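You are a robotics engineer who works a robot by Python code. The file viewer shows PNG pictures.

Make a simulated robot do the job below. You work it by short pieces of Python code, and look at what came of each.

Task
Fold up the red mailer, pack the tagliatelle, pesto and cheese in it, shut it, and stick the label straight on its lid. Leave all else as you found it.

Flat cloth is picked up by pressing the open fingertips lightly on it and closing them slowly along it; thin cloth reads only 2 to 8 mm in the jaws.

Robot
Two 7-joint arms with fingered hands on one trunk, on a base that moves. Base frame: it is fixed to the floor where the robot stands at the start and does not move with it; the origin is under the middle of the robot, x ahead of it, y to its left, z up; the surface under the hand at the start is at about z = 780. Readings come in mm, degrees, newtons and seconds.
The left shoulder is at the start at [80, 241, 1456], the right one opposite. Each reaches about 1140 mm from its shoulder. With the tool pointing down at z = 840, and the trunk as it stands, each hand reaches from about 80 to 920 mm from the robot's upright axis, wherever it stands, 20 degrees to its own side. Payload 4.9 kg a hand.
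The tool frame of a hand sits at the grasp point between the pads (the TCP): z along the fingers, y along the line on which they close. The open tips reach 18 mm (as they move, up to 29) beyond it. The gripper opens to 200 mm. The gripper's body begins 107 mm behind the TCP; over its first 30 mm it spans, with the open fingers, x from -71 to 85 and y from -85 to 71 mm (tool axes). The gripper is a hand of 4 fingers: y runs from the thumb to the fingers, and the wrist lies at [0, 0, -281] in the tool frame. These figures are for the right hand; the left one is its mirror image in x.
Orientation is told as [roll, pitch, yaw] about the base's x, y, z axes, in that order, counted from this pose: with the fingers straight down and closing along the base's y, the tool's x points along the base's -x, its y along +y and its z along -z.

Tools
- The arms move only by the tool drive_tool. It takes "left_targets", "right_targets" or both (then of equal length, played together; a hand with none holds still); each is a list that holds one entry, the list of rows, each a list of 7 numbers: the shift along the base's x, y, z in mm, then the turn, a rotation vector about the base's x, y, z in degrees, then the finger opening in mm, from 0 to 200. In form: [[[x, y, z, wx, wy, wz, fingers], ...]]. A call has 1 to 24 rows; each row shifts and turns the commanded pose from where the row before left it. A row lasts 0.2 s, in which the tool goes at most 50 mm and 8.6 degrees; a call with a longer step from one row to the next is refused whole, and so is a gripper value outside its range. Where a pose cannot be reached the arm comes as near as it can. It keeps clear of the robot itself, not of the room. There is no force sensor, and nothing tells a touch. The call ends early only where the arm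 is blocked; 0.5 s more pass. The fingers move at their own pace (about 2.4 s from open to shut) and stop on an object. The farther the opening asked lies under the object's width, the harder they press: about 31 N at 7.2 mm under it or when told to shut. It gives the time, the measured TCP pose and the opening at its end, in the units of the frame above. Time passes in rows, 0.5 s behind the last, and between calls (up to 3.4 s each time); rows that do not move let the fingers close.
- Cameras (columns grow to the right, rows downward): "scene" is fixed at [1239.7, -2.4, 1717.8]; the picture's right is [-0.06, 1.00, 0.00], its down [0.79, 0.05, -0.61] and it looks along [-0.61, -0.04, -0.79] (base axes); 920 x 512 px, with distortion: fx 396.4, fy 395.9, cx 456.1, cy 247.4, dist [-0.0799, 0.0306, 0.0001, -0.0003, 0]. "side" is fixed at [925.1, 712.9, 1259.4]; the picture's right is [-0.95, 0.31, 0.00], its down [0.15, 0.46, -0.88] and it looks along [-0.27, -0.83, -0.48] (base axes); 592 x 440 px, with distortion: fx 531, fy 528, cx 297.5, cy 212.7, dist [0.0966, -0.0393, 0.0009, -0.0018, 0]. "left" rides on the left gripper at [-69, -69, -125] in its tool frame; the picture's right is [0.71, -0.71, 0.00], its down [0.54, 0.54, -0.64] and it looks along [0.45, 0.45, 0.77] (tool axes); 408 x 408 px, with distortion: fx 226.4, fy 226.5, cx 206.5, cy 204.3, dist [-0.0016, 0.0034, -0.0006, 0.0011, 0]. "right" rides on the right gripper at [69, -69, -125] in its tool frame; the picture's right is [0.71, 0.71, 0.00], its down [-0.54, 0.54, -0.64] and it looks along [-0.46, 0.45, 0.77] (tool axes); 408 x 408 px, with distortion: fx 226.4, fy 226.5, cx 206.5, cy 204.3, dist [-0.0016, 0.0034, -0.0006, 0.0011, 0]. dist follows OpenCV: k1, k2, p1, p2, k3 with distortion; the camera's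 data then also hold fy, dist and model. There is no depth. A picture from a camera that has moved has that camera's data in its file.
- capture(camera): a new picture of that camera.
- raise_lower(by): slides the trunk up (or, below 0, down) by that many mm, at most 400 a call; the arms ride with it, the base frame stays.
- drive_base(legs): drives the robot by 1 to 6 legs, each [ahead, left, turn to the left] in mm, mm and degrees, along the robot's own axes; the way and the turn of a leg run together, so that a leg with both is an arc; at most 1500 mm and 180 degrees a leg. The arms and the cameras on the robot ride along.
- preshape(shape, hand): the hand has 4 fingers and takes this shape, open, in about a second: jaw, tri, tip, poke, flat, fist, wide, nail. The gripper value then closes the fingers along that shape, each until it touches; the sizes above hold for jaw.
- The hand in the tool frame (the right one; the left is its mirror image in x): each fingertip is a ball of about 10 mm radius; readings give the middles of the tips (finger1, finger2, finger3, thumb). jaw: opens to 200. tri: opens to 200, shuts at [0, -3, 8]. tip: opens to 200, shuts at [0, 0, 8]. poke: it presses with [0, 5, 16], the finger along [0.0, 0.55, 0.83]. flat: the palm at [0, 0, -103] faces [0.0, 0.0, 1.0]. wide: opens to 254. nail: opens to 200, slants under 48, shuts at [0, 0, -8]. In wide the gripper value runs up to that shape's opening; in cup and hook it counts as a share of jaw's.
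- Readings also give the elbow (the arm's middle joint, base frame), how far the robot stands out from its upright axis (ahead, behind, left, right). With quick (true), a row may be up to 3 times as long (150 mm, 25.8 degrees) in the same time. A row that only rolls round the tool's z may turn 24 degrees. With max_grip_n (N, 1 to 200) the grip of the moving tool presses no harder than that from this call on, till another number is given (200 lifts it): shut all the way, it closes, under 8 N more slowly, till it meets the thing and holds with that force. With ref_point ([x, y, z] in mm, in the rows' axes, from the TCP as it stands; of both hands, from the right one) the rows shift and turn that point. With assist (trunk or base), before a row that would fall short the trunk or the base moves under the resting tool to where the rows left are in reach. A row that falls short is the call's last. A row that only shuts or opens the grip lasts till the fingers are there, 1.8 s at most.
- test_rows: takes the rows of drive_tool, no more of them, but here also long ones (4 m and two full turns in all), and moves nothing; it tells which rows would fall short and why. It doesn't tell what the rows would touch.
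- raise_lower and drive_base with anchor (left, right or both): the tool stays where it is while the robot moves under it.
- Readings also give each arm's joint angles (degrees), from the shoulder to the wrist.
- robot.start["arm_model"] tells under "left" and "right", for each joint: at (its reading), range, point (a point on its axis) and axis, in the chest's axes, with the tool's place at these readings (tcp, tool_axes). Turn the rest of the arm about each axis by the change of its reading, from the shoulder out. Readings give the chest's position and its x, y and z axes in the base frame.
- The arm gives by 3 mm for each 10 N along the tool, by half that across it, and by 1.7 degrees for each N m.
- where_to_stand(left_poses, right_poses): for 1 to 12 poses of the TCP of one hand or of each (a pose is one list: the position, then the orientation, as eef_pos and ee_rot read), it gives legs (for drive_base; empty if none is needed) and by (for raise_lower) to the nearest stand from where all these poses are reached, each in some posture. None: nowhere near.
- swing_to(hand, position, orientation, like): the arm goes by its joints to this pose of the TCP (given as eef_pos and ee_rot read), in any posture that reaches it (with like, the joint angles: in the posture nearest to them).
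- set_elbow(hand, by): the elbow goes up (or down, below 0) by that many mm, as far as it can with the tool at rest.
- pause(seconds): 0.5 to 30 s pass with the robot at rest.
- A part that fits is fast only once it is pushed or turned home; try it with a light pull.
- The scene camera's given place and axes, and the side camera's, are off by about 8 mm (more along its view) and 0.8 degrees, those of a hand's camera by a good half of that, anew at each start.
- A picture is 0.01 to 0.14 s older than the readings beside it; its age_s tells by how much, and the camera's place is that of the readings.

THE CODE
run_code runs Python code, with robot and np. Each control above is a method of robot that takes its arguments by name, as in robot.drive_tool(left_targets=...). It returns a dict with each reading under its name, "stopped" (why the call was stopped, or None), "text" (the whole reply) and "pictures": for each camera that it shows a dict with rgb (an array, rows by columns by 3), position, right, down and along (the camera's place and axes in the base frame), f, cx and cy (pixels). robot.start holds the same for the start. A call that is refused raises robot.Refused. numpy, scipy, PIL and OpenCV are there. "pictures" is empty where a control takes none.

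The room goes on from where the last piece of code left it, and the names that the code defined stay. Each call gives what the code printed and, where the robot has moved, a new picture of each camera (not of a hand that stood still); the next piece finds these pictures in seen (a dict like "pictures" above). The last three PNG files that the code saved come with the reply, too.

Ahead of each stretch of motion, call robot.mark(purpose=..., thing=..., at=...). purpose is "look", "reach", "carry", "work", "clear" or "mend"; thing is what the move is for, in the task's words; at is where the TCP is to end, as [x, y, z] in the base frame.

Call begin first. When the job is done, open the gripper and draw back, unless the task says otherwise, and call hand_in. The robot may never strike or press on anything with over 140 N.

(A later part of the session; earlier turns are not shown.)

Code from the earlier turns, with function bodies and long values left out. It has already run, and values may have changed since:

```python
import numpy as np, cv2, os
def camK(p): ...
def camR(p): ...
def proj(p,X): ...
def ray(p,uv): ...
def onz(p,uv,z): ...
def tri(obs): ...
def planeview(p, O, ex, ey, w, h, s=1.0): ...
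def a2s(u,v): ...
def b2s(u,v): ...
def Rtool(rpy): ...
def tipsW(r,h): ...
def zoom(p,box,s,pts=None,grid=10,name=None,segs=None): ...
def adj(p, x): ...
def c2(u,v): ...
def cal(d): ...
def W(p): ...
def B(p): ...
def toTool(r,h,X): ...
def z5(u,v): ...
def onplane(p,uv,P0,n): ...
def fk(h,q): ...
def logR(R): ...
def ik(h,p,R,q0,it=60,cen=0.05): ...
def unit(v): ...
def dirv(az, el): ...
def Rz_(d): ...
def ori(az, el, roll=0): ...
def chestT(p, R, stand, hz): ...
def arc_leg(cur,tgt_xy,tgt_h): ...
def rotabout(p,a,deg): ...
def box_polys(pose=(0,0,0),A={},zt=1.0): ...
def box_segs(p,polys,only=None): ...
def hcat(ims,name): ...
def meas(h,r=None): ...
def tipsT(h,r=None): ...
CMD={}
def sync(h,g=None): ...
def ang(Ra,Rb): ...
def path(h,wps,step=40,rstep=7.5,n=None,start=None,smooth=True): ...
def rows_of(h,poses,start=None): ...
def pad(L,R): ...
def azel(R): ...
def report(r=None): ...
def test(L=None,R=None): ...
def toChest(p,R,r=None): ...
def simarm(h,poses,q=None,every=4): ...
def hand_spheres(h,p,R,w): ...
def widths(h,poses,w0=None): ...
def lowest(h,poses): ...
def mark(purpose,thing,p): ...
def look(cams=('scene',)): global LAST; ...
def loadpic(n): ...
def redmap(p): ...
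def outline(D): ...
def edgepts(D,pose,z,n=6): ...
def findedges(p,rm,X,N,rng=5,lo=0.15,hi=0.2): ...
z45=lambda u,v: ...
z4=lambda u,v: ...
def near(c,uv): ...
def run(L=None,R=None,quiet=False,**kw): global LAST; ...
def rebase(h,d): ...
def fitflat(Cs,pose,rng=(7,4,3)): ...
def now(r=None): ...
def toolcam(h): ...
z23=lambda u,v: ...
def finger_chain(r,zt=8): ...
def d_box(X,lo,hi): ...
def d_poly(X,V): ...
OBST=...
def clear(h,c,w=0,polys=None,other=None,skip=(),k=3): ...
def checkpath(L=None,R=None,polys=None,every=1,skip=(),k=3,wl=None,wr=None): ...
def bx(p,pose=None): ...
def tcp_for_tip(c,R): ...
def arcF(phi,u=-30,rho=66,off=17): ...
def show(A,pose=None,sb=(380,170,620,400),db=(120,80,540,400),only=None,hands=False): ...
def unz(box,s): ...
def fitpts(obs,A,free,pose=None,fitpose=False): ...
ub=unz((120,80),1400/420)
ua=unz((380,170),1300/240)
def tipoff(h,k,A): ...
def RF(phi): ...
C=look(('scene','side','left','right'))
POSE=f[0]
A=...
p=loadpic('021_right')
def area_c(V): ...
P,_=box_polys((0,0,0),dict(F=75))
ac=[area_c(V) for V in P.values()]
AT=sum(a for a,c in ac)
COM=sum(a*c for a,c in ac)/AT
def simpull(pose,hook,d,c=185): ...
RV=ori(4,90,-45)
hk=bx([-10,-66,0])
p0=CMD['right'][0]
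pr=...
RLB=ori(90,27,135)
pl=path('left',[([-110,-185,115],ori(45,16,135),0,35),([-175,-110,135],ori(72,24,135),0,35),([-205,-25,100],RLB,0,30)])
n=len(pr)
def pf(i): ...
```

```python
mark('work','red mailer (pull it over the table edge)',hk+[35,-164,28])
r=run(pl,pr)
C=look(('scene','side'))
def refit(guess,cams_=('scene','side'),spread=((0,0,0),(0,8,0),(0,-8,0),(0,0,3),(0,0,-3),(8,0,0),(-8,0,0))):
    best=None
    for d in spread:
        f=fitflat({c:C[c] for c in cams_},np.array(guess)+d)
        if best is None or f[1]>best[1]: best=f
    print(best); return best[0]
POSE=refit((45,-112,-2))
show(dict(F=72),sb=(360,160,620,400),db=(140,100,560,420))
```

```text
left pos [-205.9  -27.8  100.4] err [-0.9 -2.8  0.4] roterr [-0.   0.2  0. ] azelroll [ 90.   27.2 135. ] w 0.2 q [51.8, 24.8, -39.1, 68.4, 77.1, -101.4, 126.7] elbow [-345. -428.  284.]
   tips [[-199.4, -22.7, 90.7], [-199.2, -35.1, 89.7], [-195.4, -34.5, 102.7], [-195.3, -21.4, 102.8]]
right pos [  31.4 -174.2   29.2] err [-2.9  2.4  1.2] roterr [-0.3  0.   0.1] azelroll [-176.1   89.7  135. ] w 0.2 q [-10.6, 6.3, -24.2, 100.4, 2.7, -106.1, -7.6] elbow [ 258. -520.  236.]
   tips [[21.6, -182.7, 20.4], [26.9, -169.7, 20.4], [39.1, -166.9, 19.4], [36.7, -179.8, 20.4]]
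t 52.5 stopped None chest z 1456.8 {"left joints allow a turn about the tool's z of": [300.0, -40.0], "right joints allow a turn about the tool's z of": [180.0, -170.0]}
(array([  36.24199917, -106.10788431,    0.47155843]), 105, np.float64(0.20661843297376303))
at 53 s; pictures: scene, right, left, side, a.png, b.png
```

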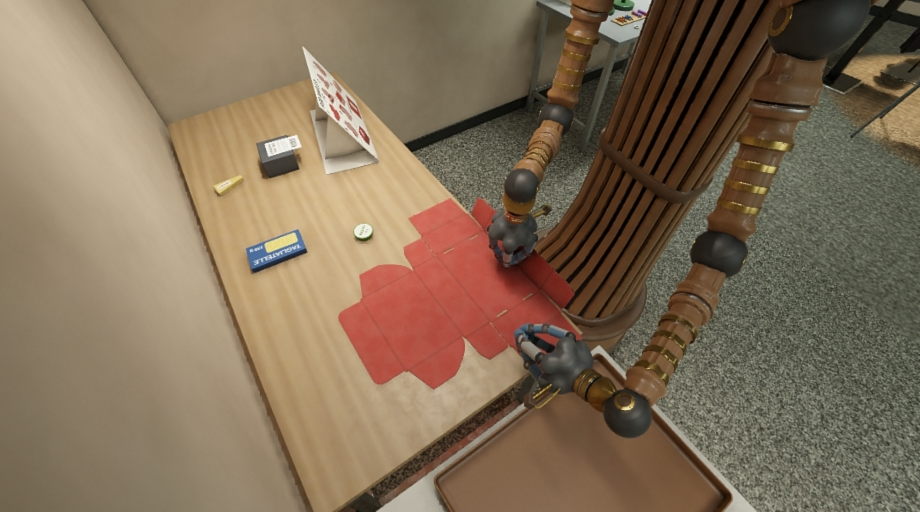

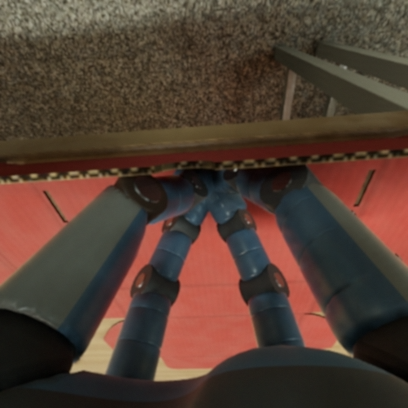

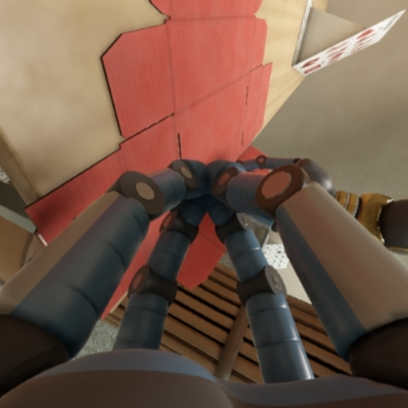

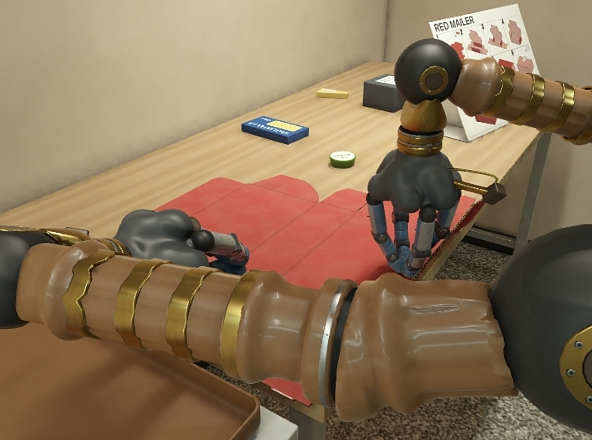

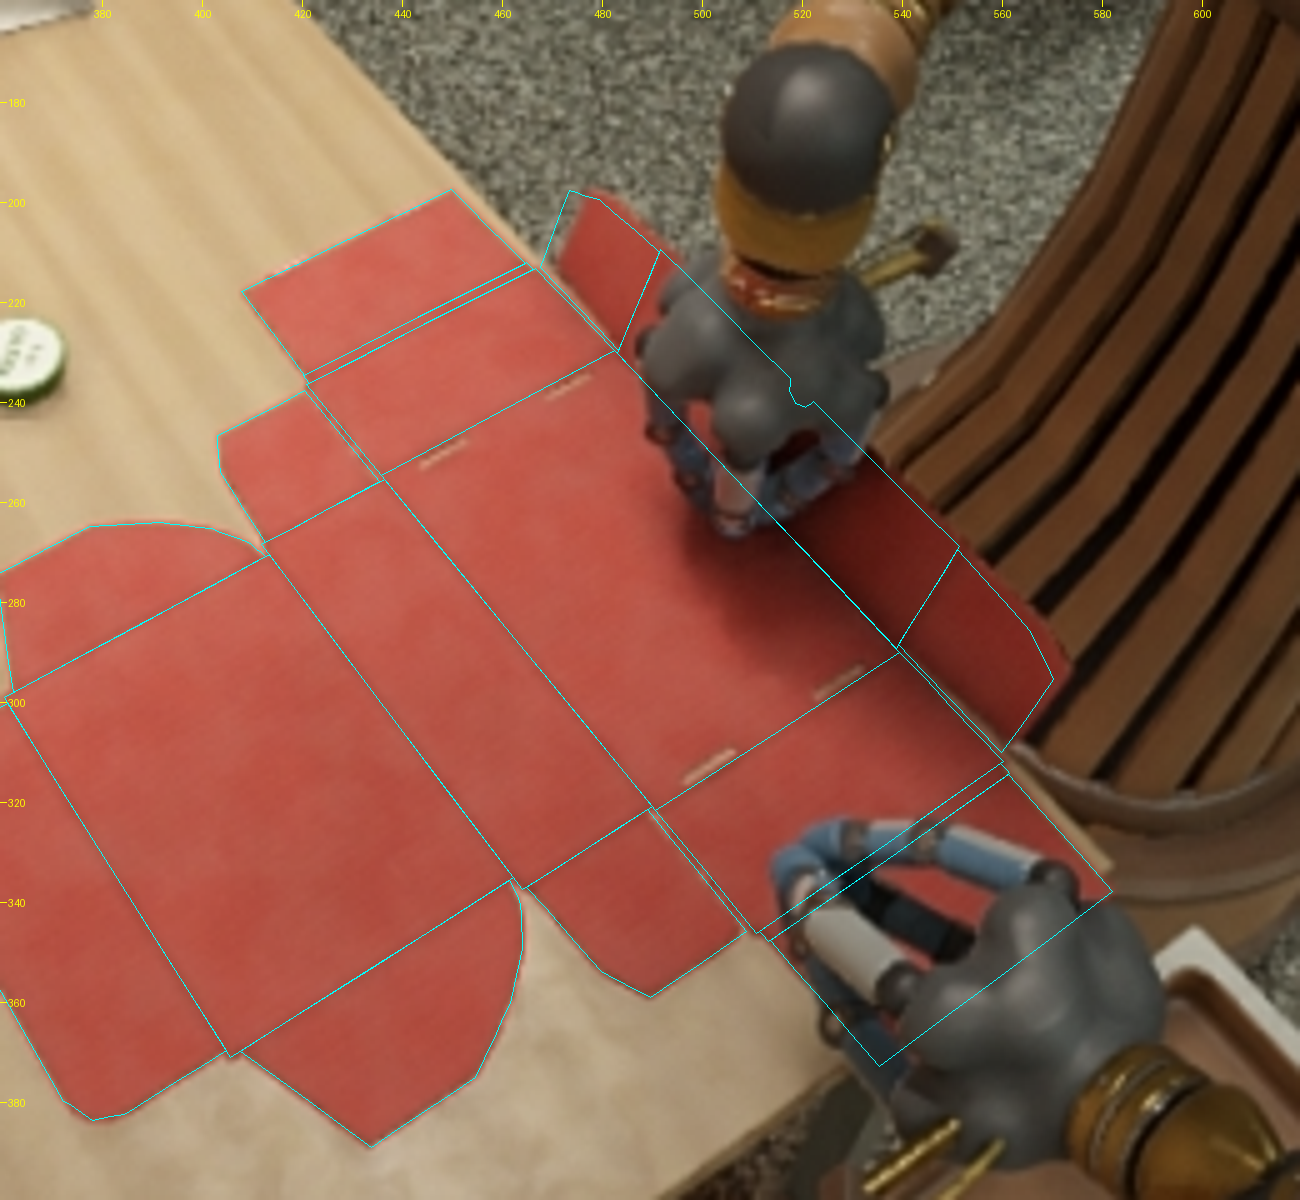

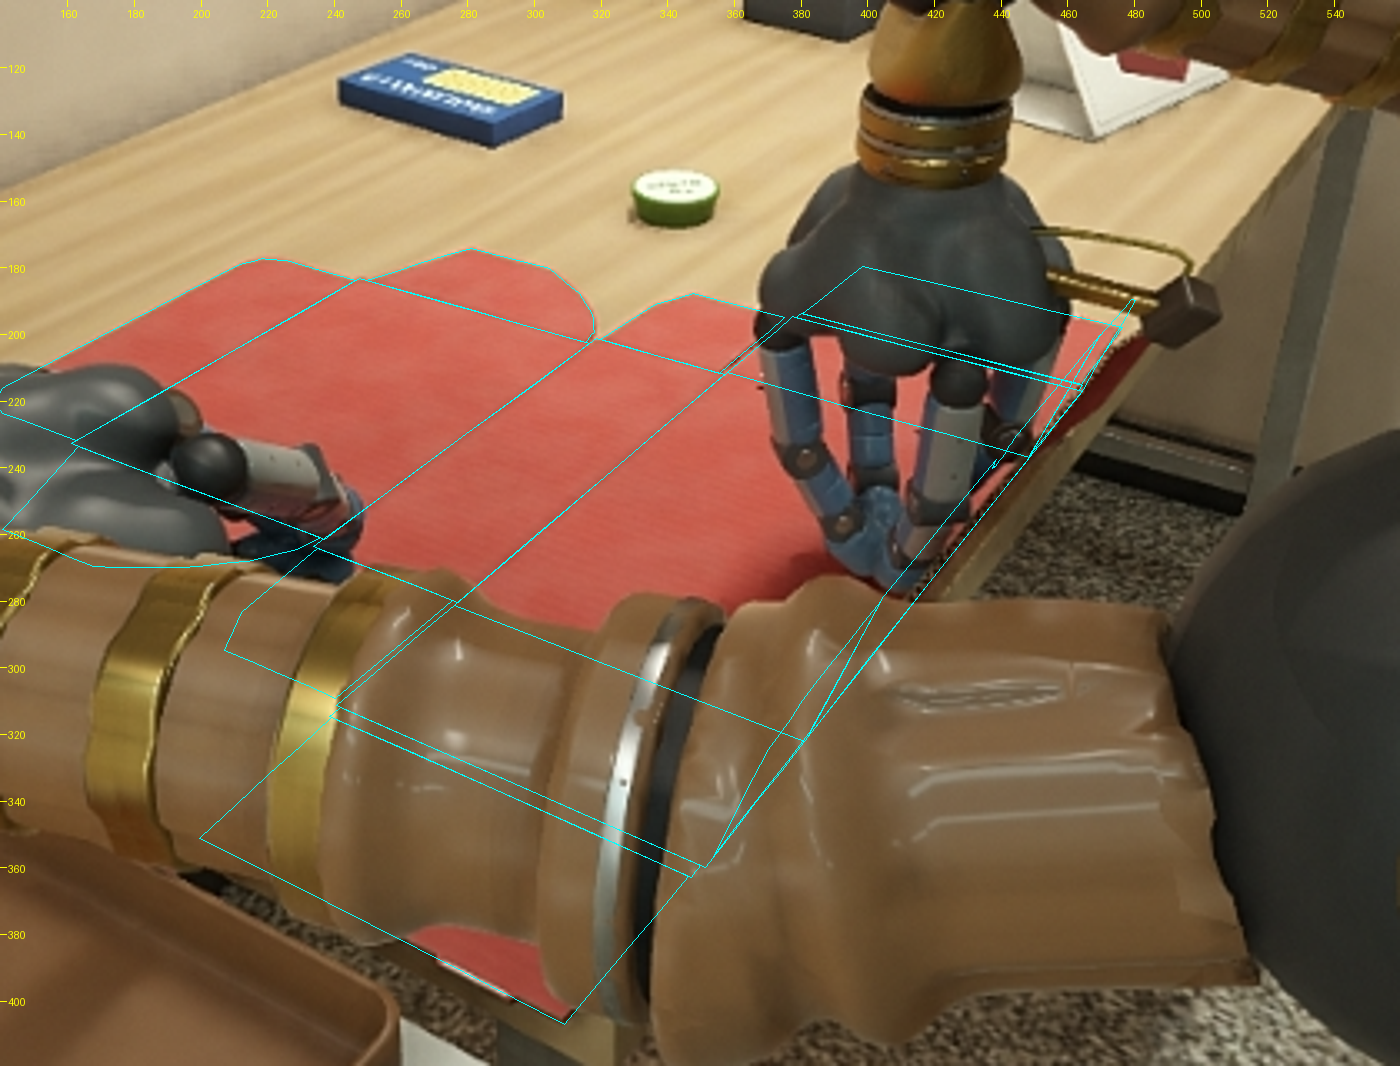

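```python
rebase('right',[-1.5,1.2,1.0]); rebase('left',[-0.5,-2,0])
EDGE=-201
p0=CMD['right'][0]; pe=p0+[5,-62,0]
def tiltpose(th,p):
    T_=rotabout([0,EDGE,0],[1,0,0],th); return (T_@np.r_[p,1])[:3],T_[:3,:3]@ori(2,90,-45)
pp=np.r_[pe[:2],20.5]
pr=path('right',[(p0+[4,-48,0],ori(2,90,-45),0,22),(pe,None,0,12),(*tiltpose(4,pp),0,6),(*tiltpose(14,pp),0,6),(*tiltpose(24,pp),0,6)],rstep=5)
print(len(pr),pr[-1][0]); test(None,pr)
mark('work','red mailer (tip it over the table edge)',pr[-1][0])
r=run(R=pr)
C=look(('scene','side','left','right'))
show(dict(F=70,tilt=24,edge=EDGE,B=-20,lid=-12),pose=(39,-168,1),sb=(360,160,620,400),db=(140,100,560,420),hands=True)
```

```text
10 [  37.81688728 -242.60106807    3.91805486]
10 rows: every row is in reach
right fingertips at the last pose, as now bent (base frame): [[524.0, 176.0, 771.0], [528.0, 165.0, 777.0], [521.0, 155.0, 777.0], [514.0, 166.0, 774.0]]
left pos [-206.1  -28.2  100.7] err [-0.6 -1.2  0.7] roterr [0.  0.  0.1] azelroll [ 89.9  27.  135. ] w 0.2 q [51.6, 25.0, -39.1, 68.0, 77.2, -101.3, 126.6] elbow [-343. -428.  286.]
   tips [[-199.5, -23.0, 91.0], [-199.4, -35.4, 90.1], [-195.5, -34.9, 103.0], [-195.5, -21.8, 103.1]]
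right pos [  38.3 -246.2    6.1] err [ 0.4 -3.6  2.2] roterr [-0.  -0.2 -0.2] azelroll [  0.5  66.  -43.4] w 0.2 q [-15.0, -16.0, -25.3, 113.9, -21.2, -80.0, -6.4] elbow [ 290. -691.  237.]
   tips [[30.9, -250.7, -6.3], [33.6, -238.6, -0.2], [45.7, -235.3, 0.2], [43.7, -247.6, -4.1]]
t 55.0 stopped None chest z 1456.1 {"right joints allow a turn about the tool's z of": [80.0, -170.0]}
at 55 s; pictures: scene, right, side, a.png, b.png, c.png
```

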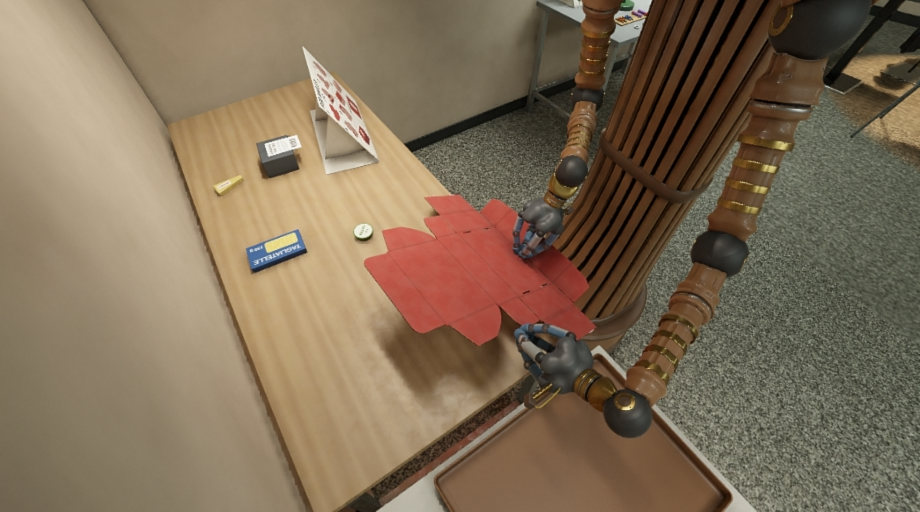

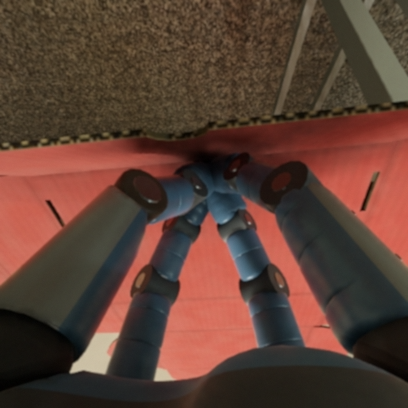

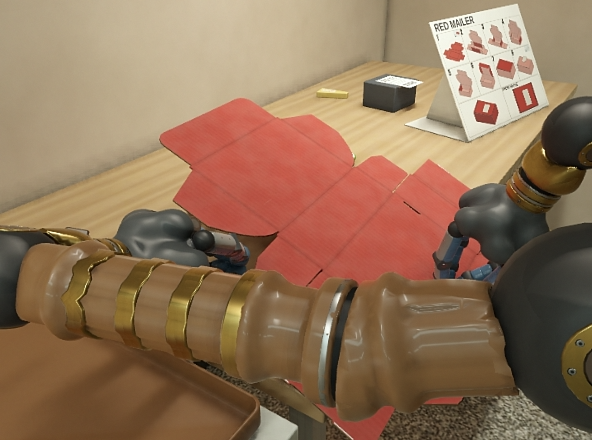

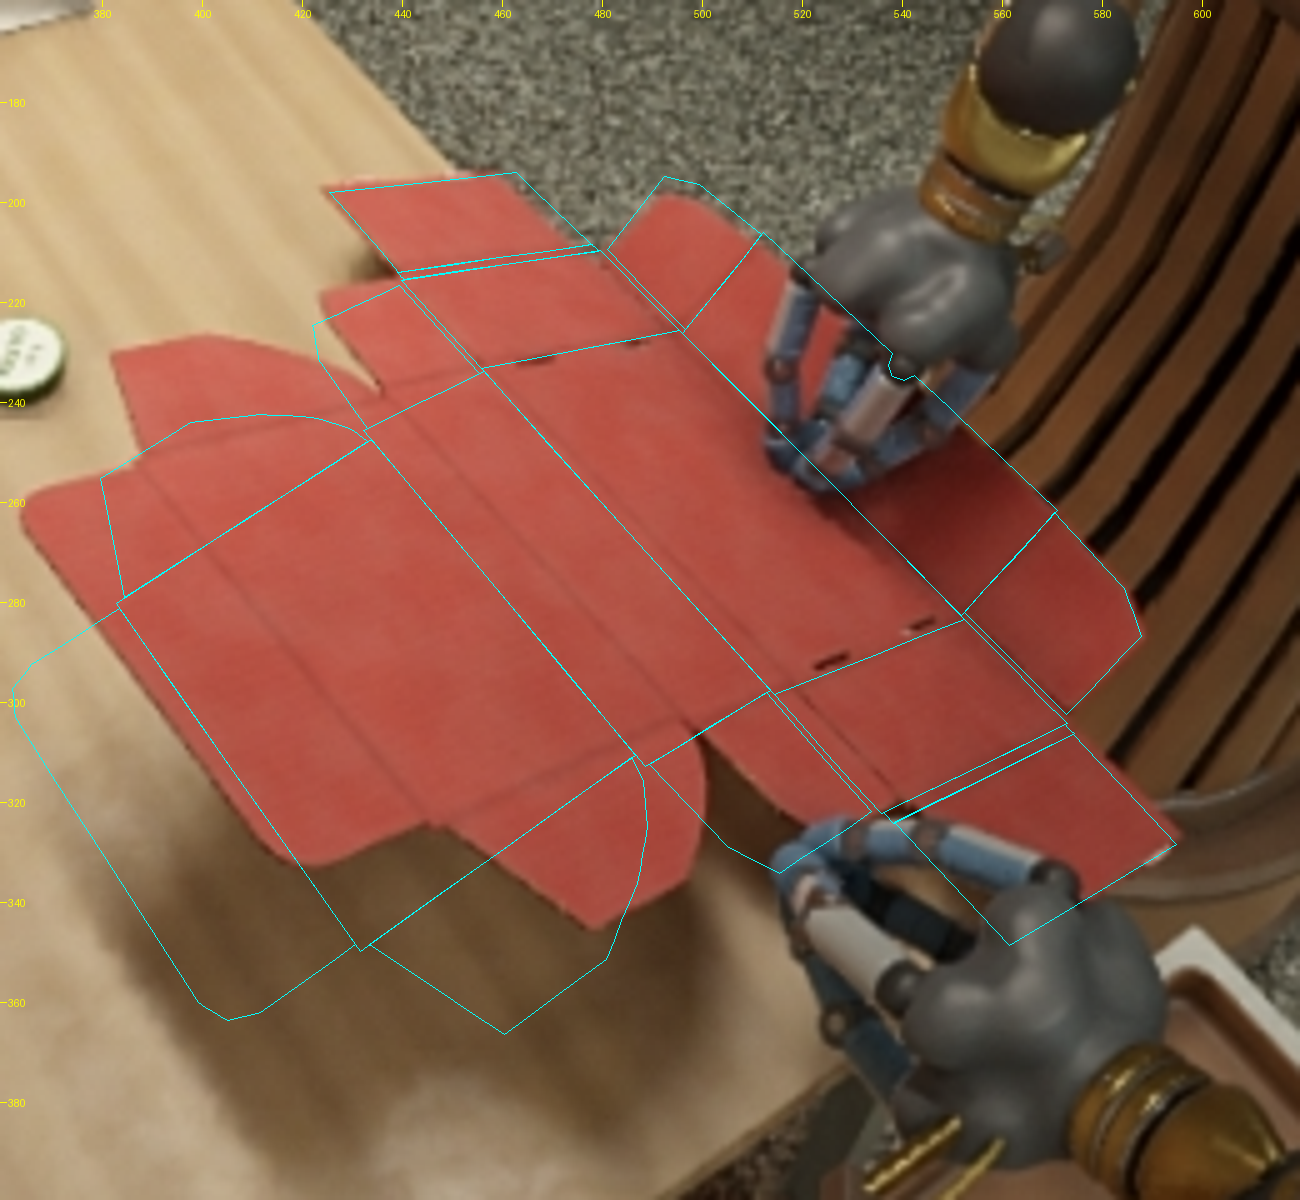

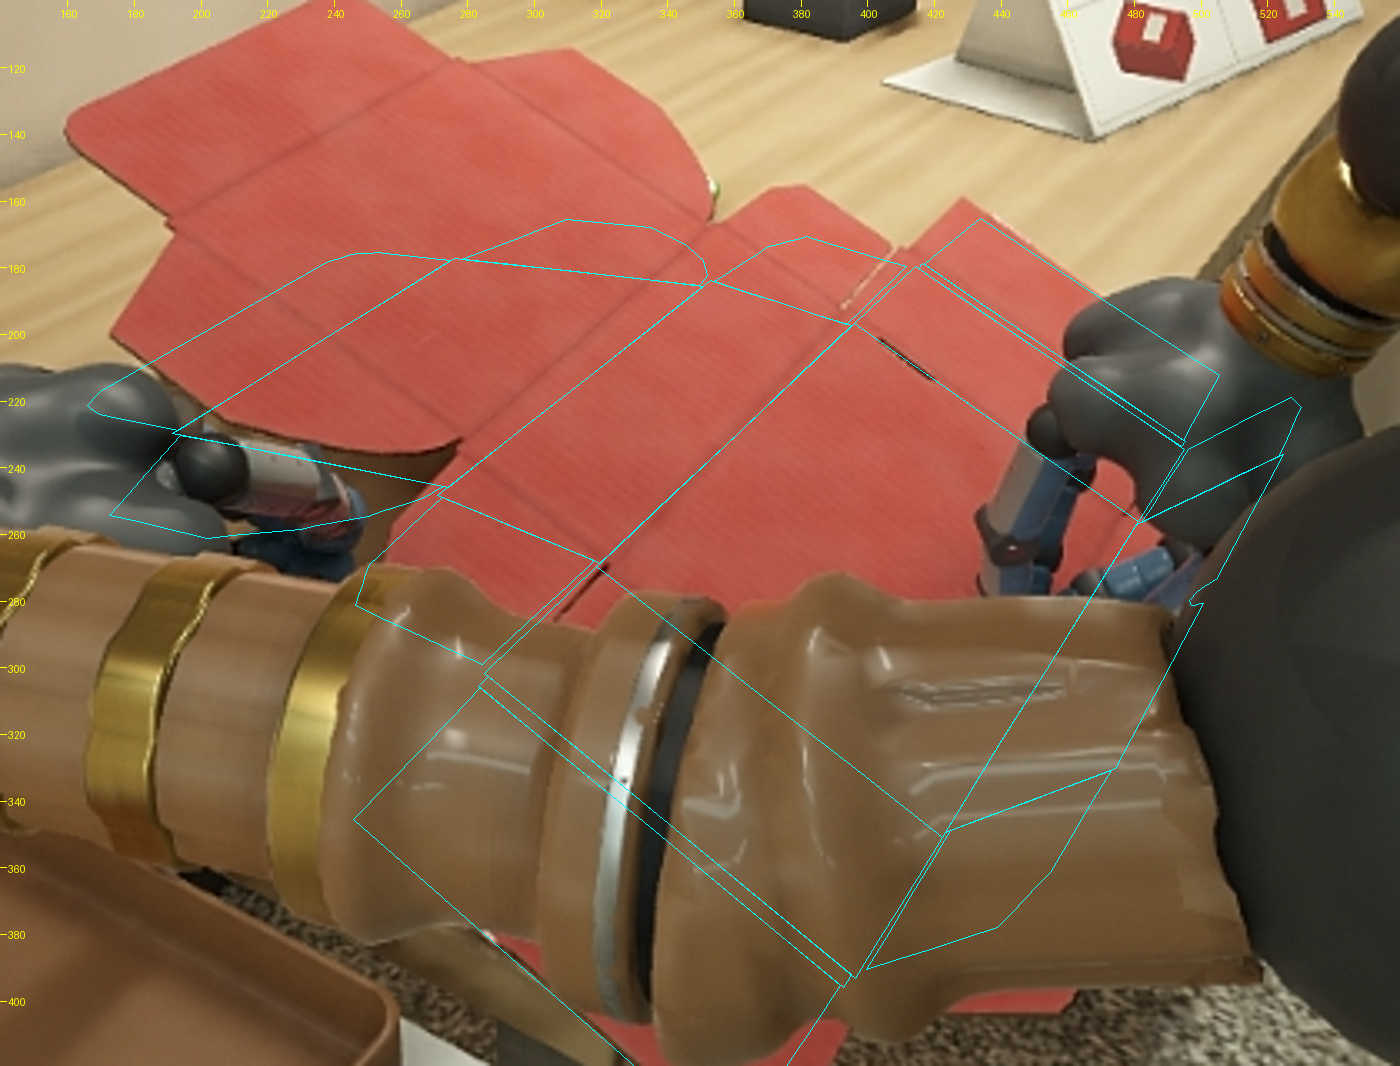

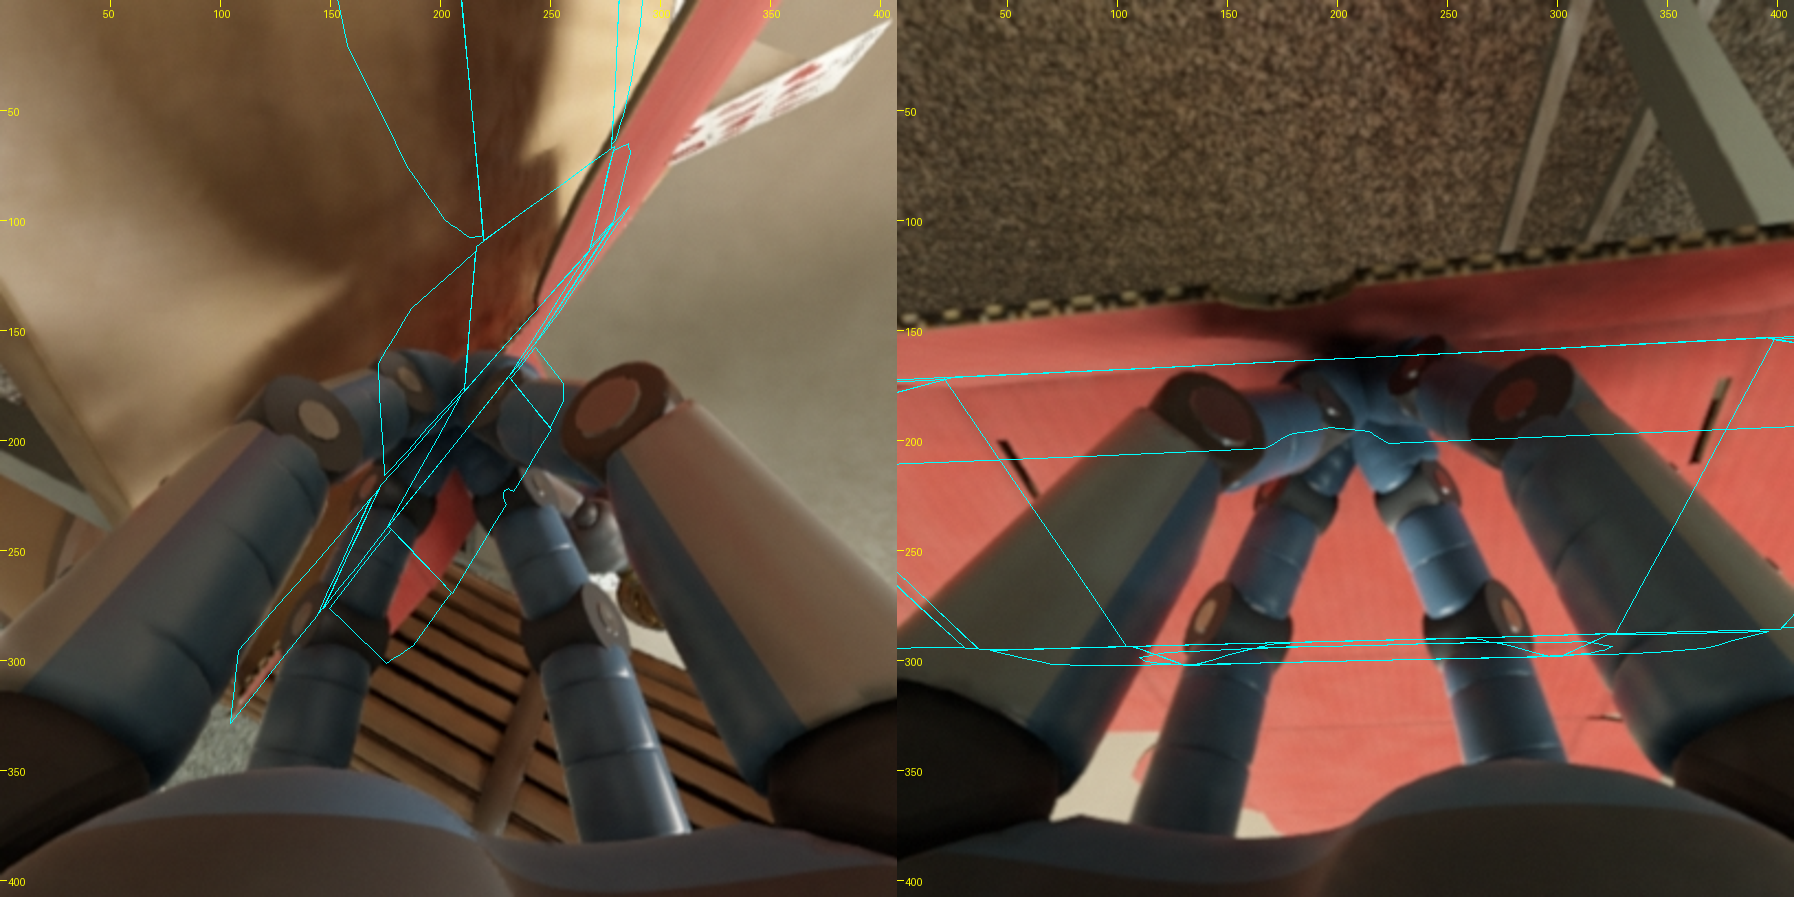

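```python
ua=unz((360,160),1300/260); ub=unz((140,100),1400/420)
A,ps=fitpts([('scene','wR',(196,305),ua(110,354)),('scene','wL',(-196,305),ua(594,930)),('scene','lid',(-121,337.5),ua(432,824)),('scene','lid',(121,337.5),ua(138,462)),('scene','lid',(-124,170),ua(690,726)),('scene','lid',(124,170),ua(383,396)),
('scene','iR',(303.5,81),ua(319,187)),('scene','eBR',(212,151),ua(318,295)),('scene','iL',(-303.5,-81),ua(1183,835)),('scene','base',(-126,45.5),ua(831,662)),('scene','base',(-126,-45.5),ua(920,626)),
('side','wL',(-196,305),ub(110,335)),('side','wR',(196,305),ub(572,48)),('side','lid',(121,337.5),ub(458,58)),('side','lid',(-121,337.5),ub(172,225)),('side','iR',(303.5,81),ub(963,197)),('side','eBR',(212,151),ub(805,184)),('side','lid',(-124,170),ub(462,445)),('side','lid',(124,170),ub(710,224))],
dict(F=60,tilt=25,edge=EDGE,B=0,lid=0),['tilt','B','lid'],pose=(39,-168,1),fitpose=True)
POSE=ps; show(A,sb=(360,160,620,400),db=(140,80,560,420))
P,_=box_polys(POSE,A); print(P['B'].round(),P['lid'].round())
```

```text
{'tilt': 27.5, 'B': -1.7, 'lid': -0.9} [  39.1 -168.9    4. ] [ 0.1 -0.   0.1  0.4  0.5  0.8 -0.4 -0.1 -1.3 -0.8  0.4  0.3 -0.   0.3
  0.1 -0.3 -0.2 -0.3 -0.1 -0.1 -0.1 -0.5 -0.6  0.4  0.3 -0.1  0.2 -0.3
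 -1.1 -0.5 -0.1 -0.2  0.2  0.5  0.4 -0.1  0.5  0.4]
[[ -96. -105.   51.]
 [-101.  -30.   87.]
 [ 156.  -14.   96.]
 [ 162.  -89.   59.]] [[ -93.  -29.   88.]
 [-105.  123.  158.]
 [ 136.  138.  166.]
 [ 148.  -14.   95.]]
at 55 s; pictures: a.png, b.png
```

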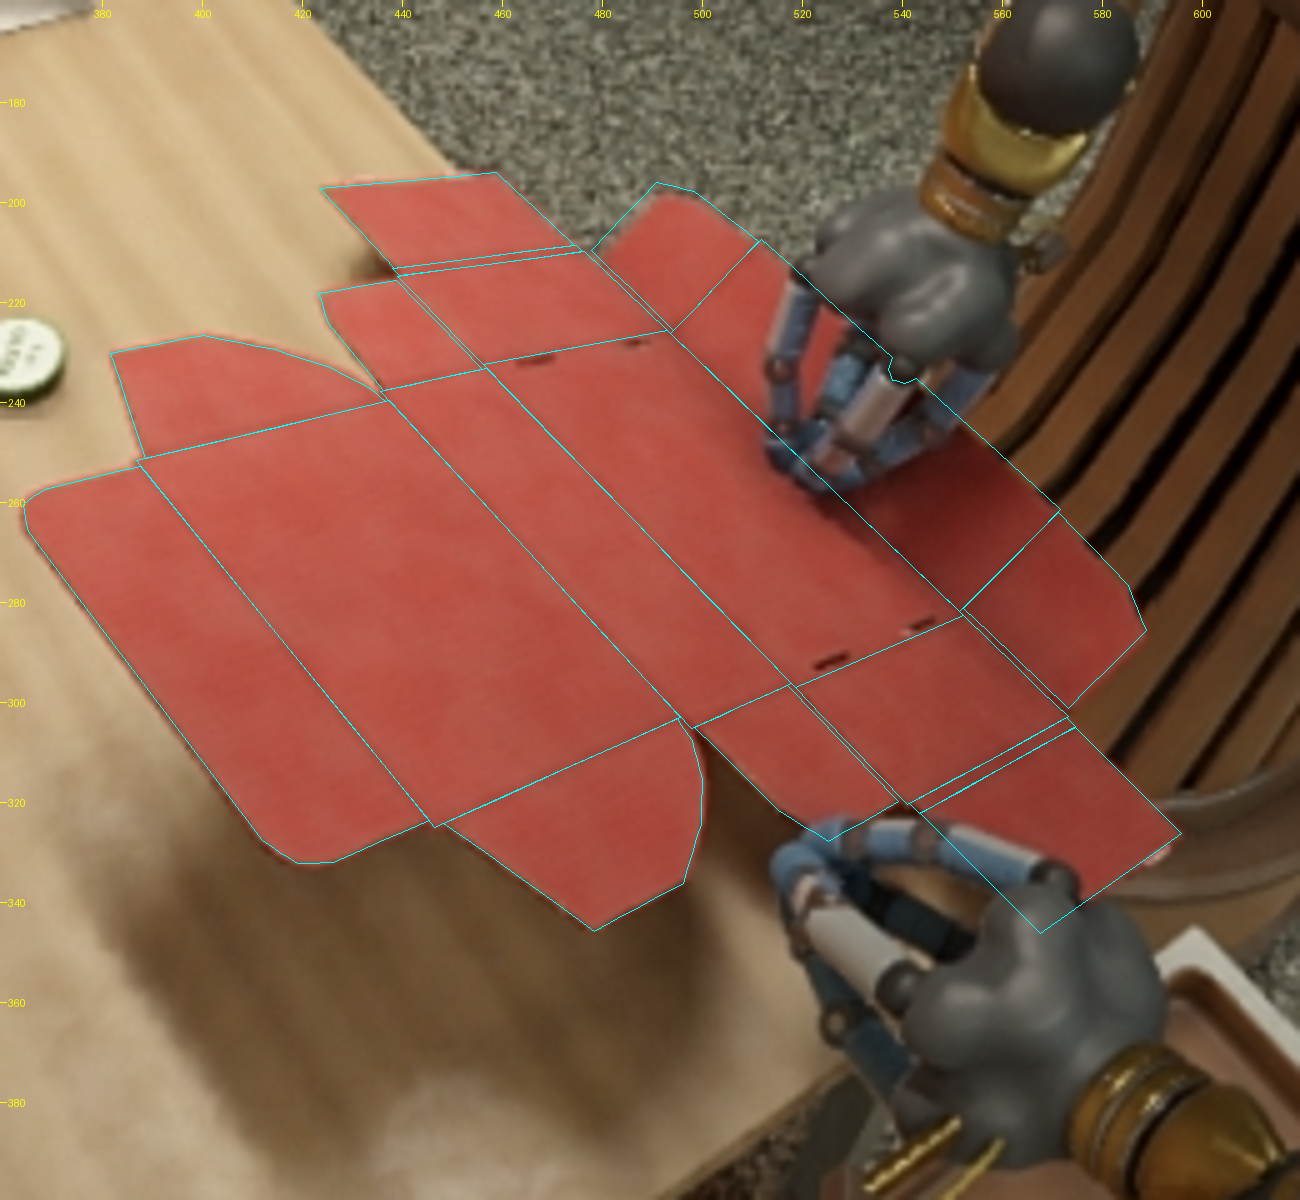

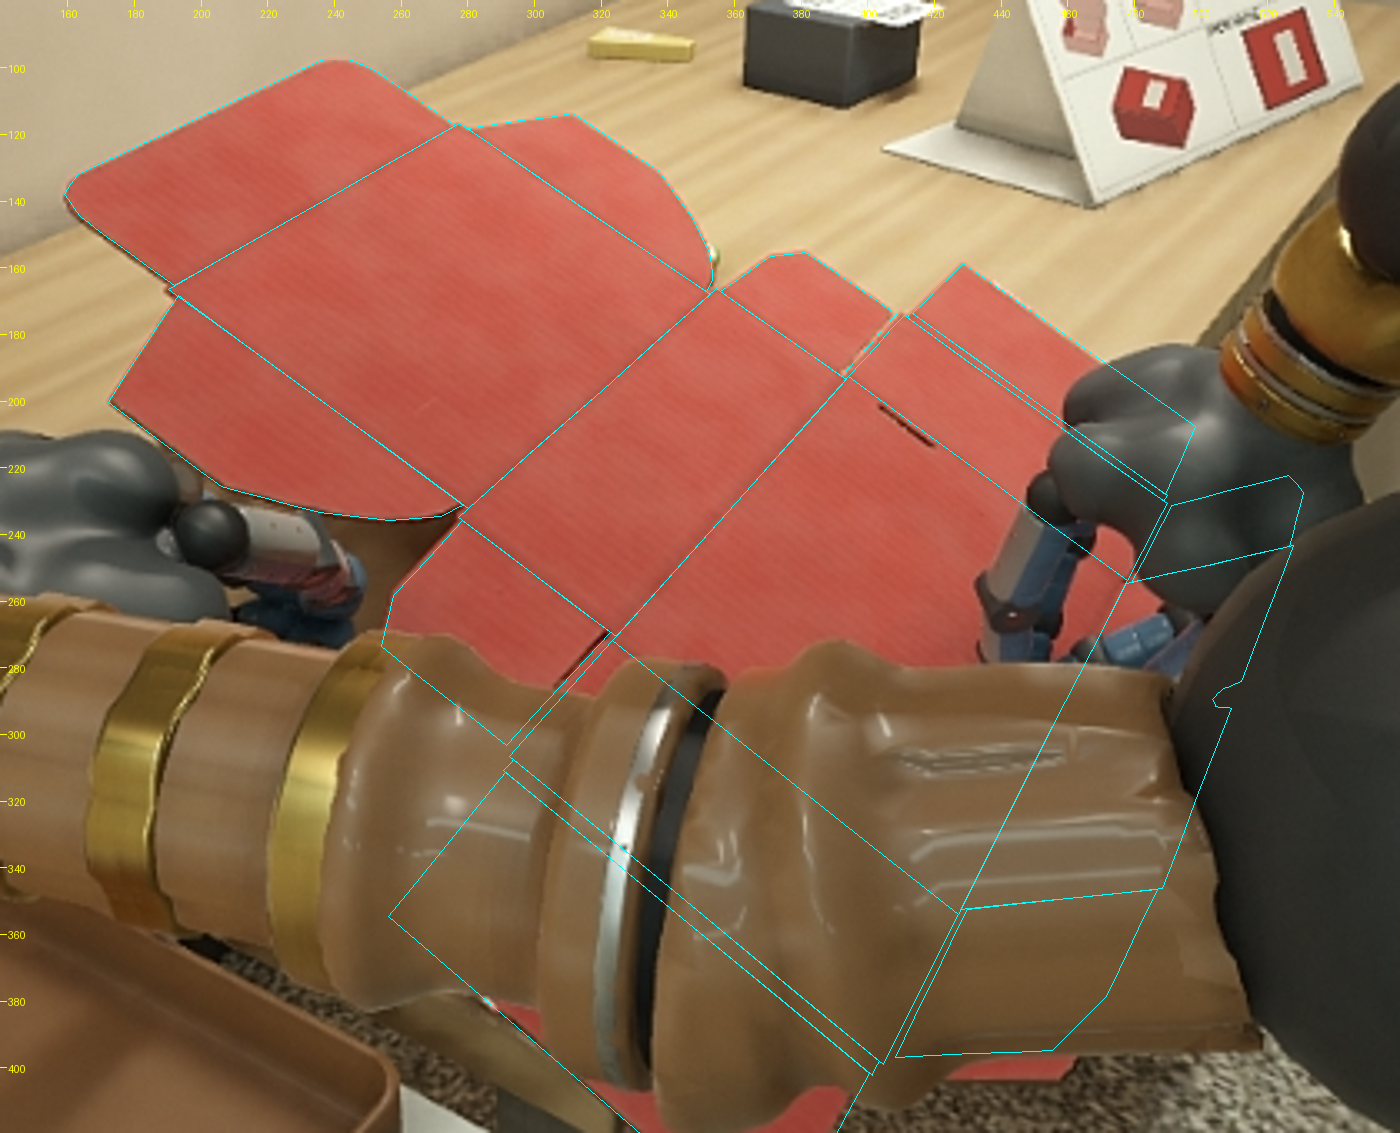

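```python
A_T=dict(A)
def low_z(R,w=0):
    # TCP height at which the shut hand's nails touch the base (nail model fitted to the two contacts seen)
    ch=finger_chain(w/2+10); a2=unit(ch[3]-ch[2]); best=0
    for e in([1,0,0],[0,1,0],[-1,0,0],[0,-1,0]):
        e=np.array(e,float); a=e*a2[0]+[0,0,a2[1]]; n=e*a2[1]-np.array([0,0,a2[0]]); t=np.cross(a,n); c=e*ch[3][0]+[0,0,ch[3][1]]
        best=max(best,-(R@c)[2]+10,*[-(R@(c+10*n+7.5*a+s*4*t))[2] for s in(-1,1)])
    return best+2
print(low_z(ori(-30,55,-45)),low_z(ori(0,90,-45)))
P0=(0,0,0)
for v in(5,-5,-15):
  for az,el in((-30,50),(-45,45),(-60,40),(-75,35),(-60,50)):
    R=ori(az,el,45); c=(np.array([-35,v,low_z(R)])-R[:,2]*9*[1,1,0],R)
    S=hand_spheres('right',c[0],c[1],0)
    dd=lambda A_,k:(d_poly(S[:,:3],box_polys(P0,A_)[0][k])-S[:,3]).min()-1
    bmax=max(b for b in range(100,152,2) if dd(dict(B=b),'B')>0)
    lid=max([l for l in range(-90,1,3) if all(min(dd(dict(B=bmax,lid=m),k) for k in('lid','wR','tuck'))>0 for m in(l,))],default=-99)
    print(v,az,el,'Bmax',bmax,'lid',lid,'F65',round(min(dd(dict(F=65),'F'),dd(dict(F=65),'eFR'))))
```

```text
25.841233771385824 23.083063627290905
5 -30 50 Bmax 136 lid -42 F65 -1
5 -45 45 Bmax 134 lid -45 F65 -1
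5 -60 40 Bmax 130 lid -48 F65 9
5 -75 35 Bmax 122 lid -39 F65 3
5 -60 50 Bmax 126 lid -48 F65 24
-5 -30 50 Bmax 146 lid -51 F65 -6
-5 -45 45 Bmax 142 lid -48 F65 -7
-5 -60 40 Bmax 140 lid -57 F65 0
-5 -75 35 Bmax 134 lid -60 F65 8
-5 -60 50 Bmax 136 lid -57 F65 16
-15 -30 50 Bmax 150 lid -48 F65 -12
-15 -45 45 Bmax 150 lid -54 F65 -15
-15 -60 40 Bmax 150 lid -60 F65 -9
-15 -75 35 Bmax 150 lid -75 F65 9
-15 -60 50 Bmax 150 lid -69 F65 7
at 55 s; pictures: none, as the robot has not moved
```

```python
PT,TT=box_polys(POSE,A_T); sub={k:PT[k] for k in('lid','wL','eBL','B','L','iL')}
out=[]
for az in(88,96):
  for el in(8,14,20,26):
    R=ori(az,el,135)
    for fv in(190,200,212):
      for fu in(-95,-105,-115):
        X=(TT['lid']@[fu,fv,0,1])[:3]
        for z in range(75,15,-4):
            c=(tcp_for_tip([X[0],X[1]+8,z],R),R); cl=dict(clear('left',c,0,sub,k=20))
            if min(cl['table'],cl['cart'])<4: break
            if min(cl.values())>=1: out.append((az,el,fv,fu,z,round(X[2]),sorted(cl.items(),key=lambda a:a[1])[:3])); break
for o in out: print(o)
```

```text
(88, 20, 212, -115, 31, 106, [('wL', 2), ('eBL', 6), ('table', 9)])
(96, 14, 200, -115, 39, 101, [('wL', 3), ('cart', 4), ('eBL', 4)])
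(96, 20, 200, -115, 31, 101, [('wL', 2), ('eBL', 3), ('table', 9)])
(96, 20, 212, -115, 31, 106, [('wL', 2), ('table', 9), ('cart', 13)])
at 55 s; pictures: none, as the robot has not moved
```

```python
R1=ori(96,20,135); X=(TT['lid']@[-115,212,0,1])[:3]; pin=tcp_for_tip([X[0],X[1]+8,31],R1)
pl=path('left',[([-192,5,72],ori(93,27,135),0,20),([-160,pin[1],42],ori(96,24,135),0,18),(pin,R1,0,16)])
checkpath(pl,None,sub,skip=()); test(pl)
```

```text
0 L [-201, -10, 88] [('eBL', 24), ('wL', 27), ('cart', 34)] | R [38, -243, 4] [('table', 21), ('trunk', 84), ('L', 99)]
1 L [-194, 2, 76] [('wL', 20), ('cart', 23), ('eBL', 30)] | R [38, -243, 4] [('table', 21), ('trunk', 84), ('L', 99)]
2 L [-186, 10, 63] [('cart', 9), ('wL', 19), ('eBL', 29)] | R [38, -243, 4] [('table', 21), ('trunk', 84), ('L', 99)]
3 L [-173, 16, 50] [('cart', -7), ('wL', 22), ('table', 27)] | R [38, -243, 4] [('table', 21), ('trunk', 84), ('L', 99)]
4 L [-160, 18, 42] [('cart', -13), ('table', 18), ('wL', 21)] | R [38, -243, 4] [('table', 21), ('trunk', 84), ('L', 99)]
5 L [-146, 18, 39] [('cart', -1), ('table', 15), ('wL', 19)] | R [38, -243, 4] [('table', 21), ('trunk', 84), ('L', 99)]
6 L [-131, 18, 36] [('cart', 0), ('table', 12), ('wL', 15)] | R [38, -243, 4] [('table', 21), ('trunk', 84), ('L', 99)]
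7 L [-115, 18, 35] [('cart', 4), ('wL', 9), ('table', 10)] | R [38, -243, 4] [('table', 21), ('trunk', 84), ('L', 99)]
8 L [-99, 18, 34] [('wL', 2), ('table', 9), ('cart', 13)] | R [38, -243, 4] [('table', 21), ('trunk', 84), ('L', 99)]
9 rows: every row is in reach
left fingertips at the last pose, as now bent (base frame): [[788.0, 37.0, 802.0], [780.0, 47.0, 802.0], [778.0, 44.0, 814.0], [785.0, 33.0, 814.0]]
at 55 s; pictures: scene, side
```

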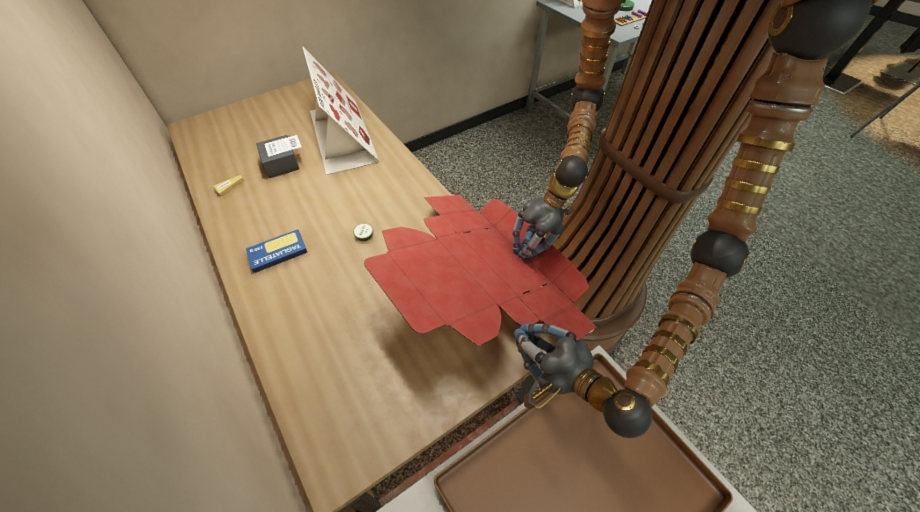

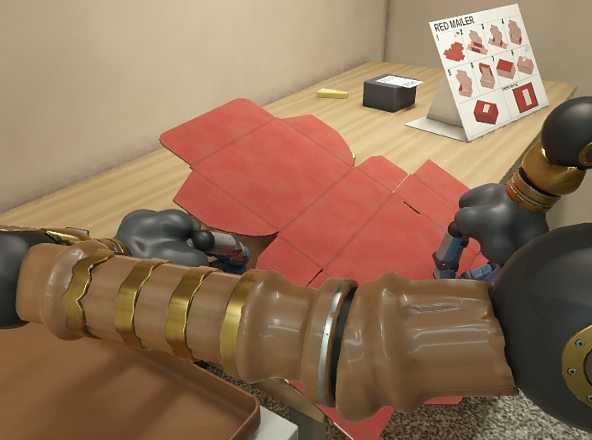

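```python
OBST['cart']=([-1000,-205,-40],[-304,600,18]); OBST['tray']=([-1000,-185,0],[-315,330,48])
R1=ori(96,21,135); pin=tcp_for_tip([X[0]-3,X[1]+8,30],R1)
pl=path('left',[([-190,4,78],ori(93,29,135),0,20),([-160,pin[1]-3,52],ori(96,28,135),0,18),([-130,pin[1],40],ori(96,25,135),0,16),(pin,R1,0,14)])
checkpath(pl,None,sub)
ok=all(min(v for n,v in clear('left',c,0,sub,k=20) if n in('cart','tray','table'))>=7 for c in pl)
if ok:
    mark('reach','red mailer (under the lid)',pin); r=run(pl)
    C=look(('scene','side','left','right')); show(A_T,sb=(360,160,620,400),db=(140,80,560,420),hands=True)
```

```text
0 L [-200, -10, 90] [('eBL', 25), ('wL', 25), ('tray', 39)] | R [38, -243, 4] [('table', 21), ('trunk', 84), ('L', 99)]
1 L [-192, 3, 80] [('wL', 15), ('eBL', 29), ('tray', 31)] | R [38, -243, 4] [('table', 21), ('trunk', 84), ('L', 99)]
2 L [-181, 9, 69] [('wL', 11), ('tray', 19), ('eBL', 27)] | R [38, -243, 4] [('table', 21), ('trunk', 84), ('L', 99)]
3 L [-168, 14, 58] [('tray', 9), ('wL', 10), ('eBL', 25)] | R [38, -243, 4] [('table', 21), ('trunk', 84), ('L', 99)]
4 L [-155, 16, 49] [('tray', 9), ('wL', 9), ('eBL', 23)] | R [38, -243, 4] [('table', 21), ('trunk', 84), ('L', 99)]
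5 L [-141, 18, 44] [('wL', 9), ('tray', 17), ('eBL', 20)] | R [38, -243, 4] [('table', 21), ('trunk', 84), ('L', 99)]
6 L [-127, 18, 39] [('wL', 8), ('table', 16), ('tray', 16)] | R [38, -243, 4] [('table', 21), ('trunk', 84), ('L', 99)]
7 L [-114, 18, 36] [('wL', 5), ('table', 12), ('eBL', 15)] | R [38, -243, 4] [('table', 21), ('trunk', 84), ('L', 99)]
8 L [-102, 18, 33] [('wL', 3), ('table', 9), ('eBL', 14)] | R [38, -243, 4] [('table', 21), ('trunk', 84), ('L', 99)]
left pos [-103.4   19.5   30.7] err [-1.7  1.1 -2.5] roterr [ 0.3  0.1 -0.2] azelroll [ 96.1  21.2 135.3] w 0.2 q [27.8, 37.2, -34.6, 31.8, 87.6, -92.1, 107.1] elbow [-306. -313.  340.]
   tips [[-95.5, 23.8, 21.8], [-96.5, 11.5, 20.8], [-94.0, 11.7, 34.1], [-92.6, 24.7, 34.2]]
right pos [  38.3 -246.2    6.2] err [ 0.4 -3.6  2.3] roterr [-0.  -0.2 -0.2] azelroll [  0.5  66.  -43.4] w 0.2 q [-15.0, -16.0, -25.3, 113.9, -21.3, -79.9, -6.4] elbow [ 290. -695.  237.]
   tips [[30.9, -250.7, -6.2], [33.6, -238.6, -0.1], [45.7, -235.3, 0.3], [43.7, -247.6, -4.0]]
t 57.3 stopped None chest z 1456.3 {"left joints allow a turn about the tool's z of": [280.0, -60.0]}
at 57 s; pictures: scene, left, side, a.png, b.png, c.png
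```

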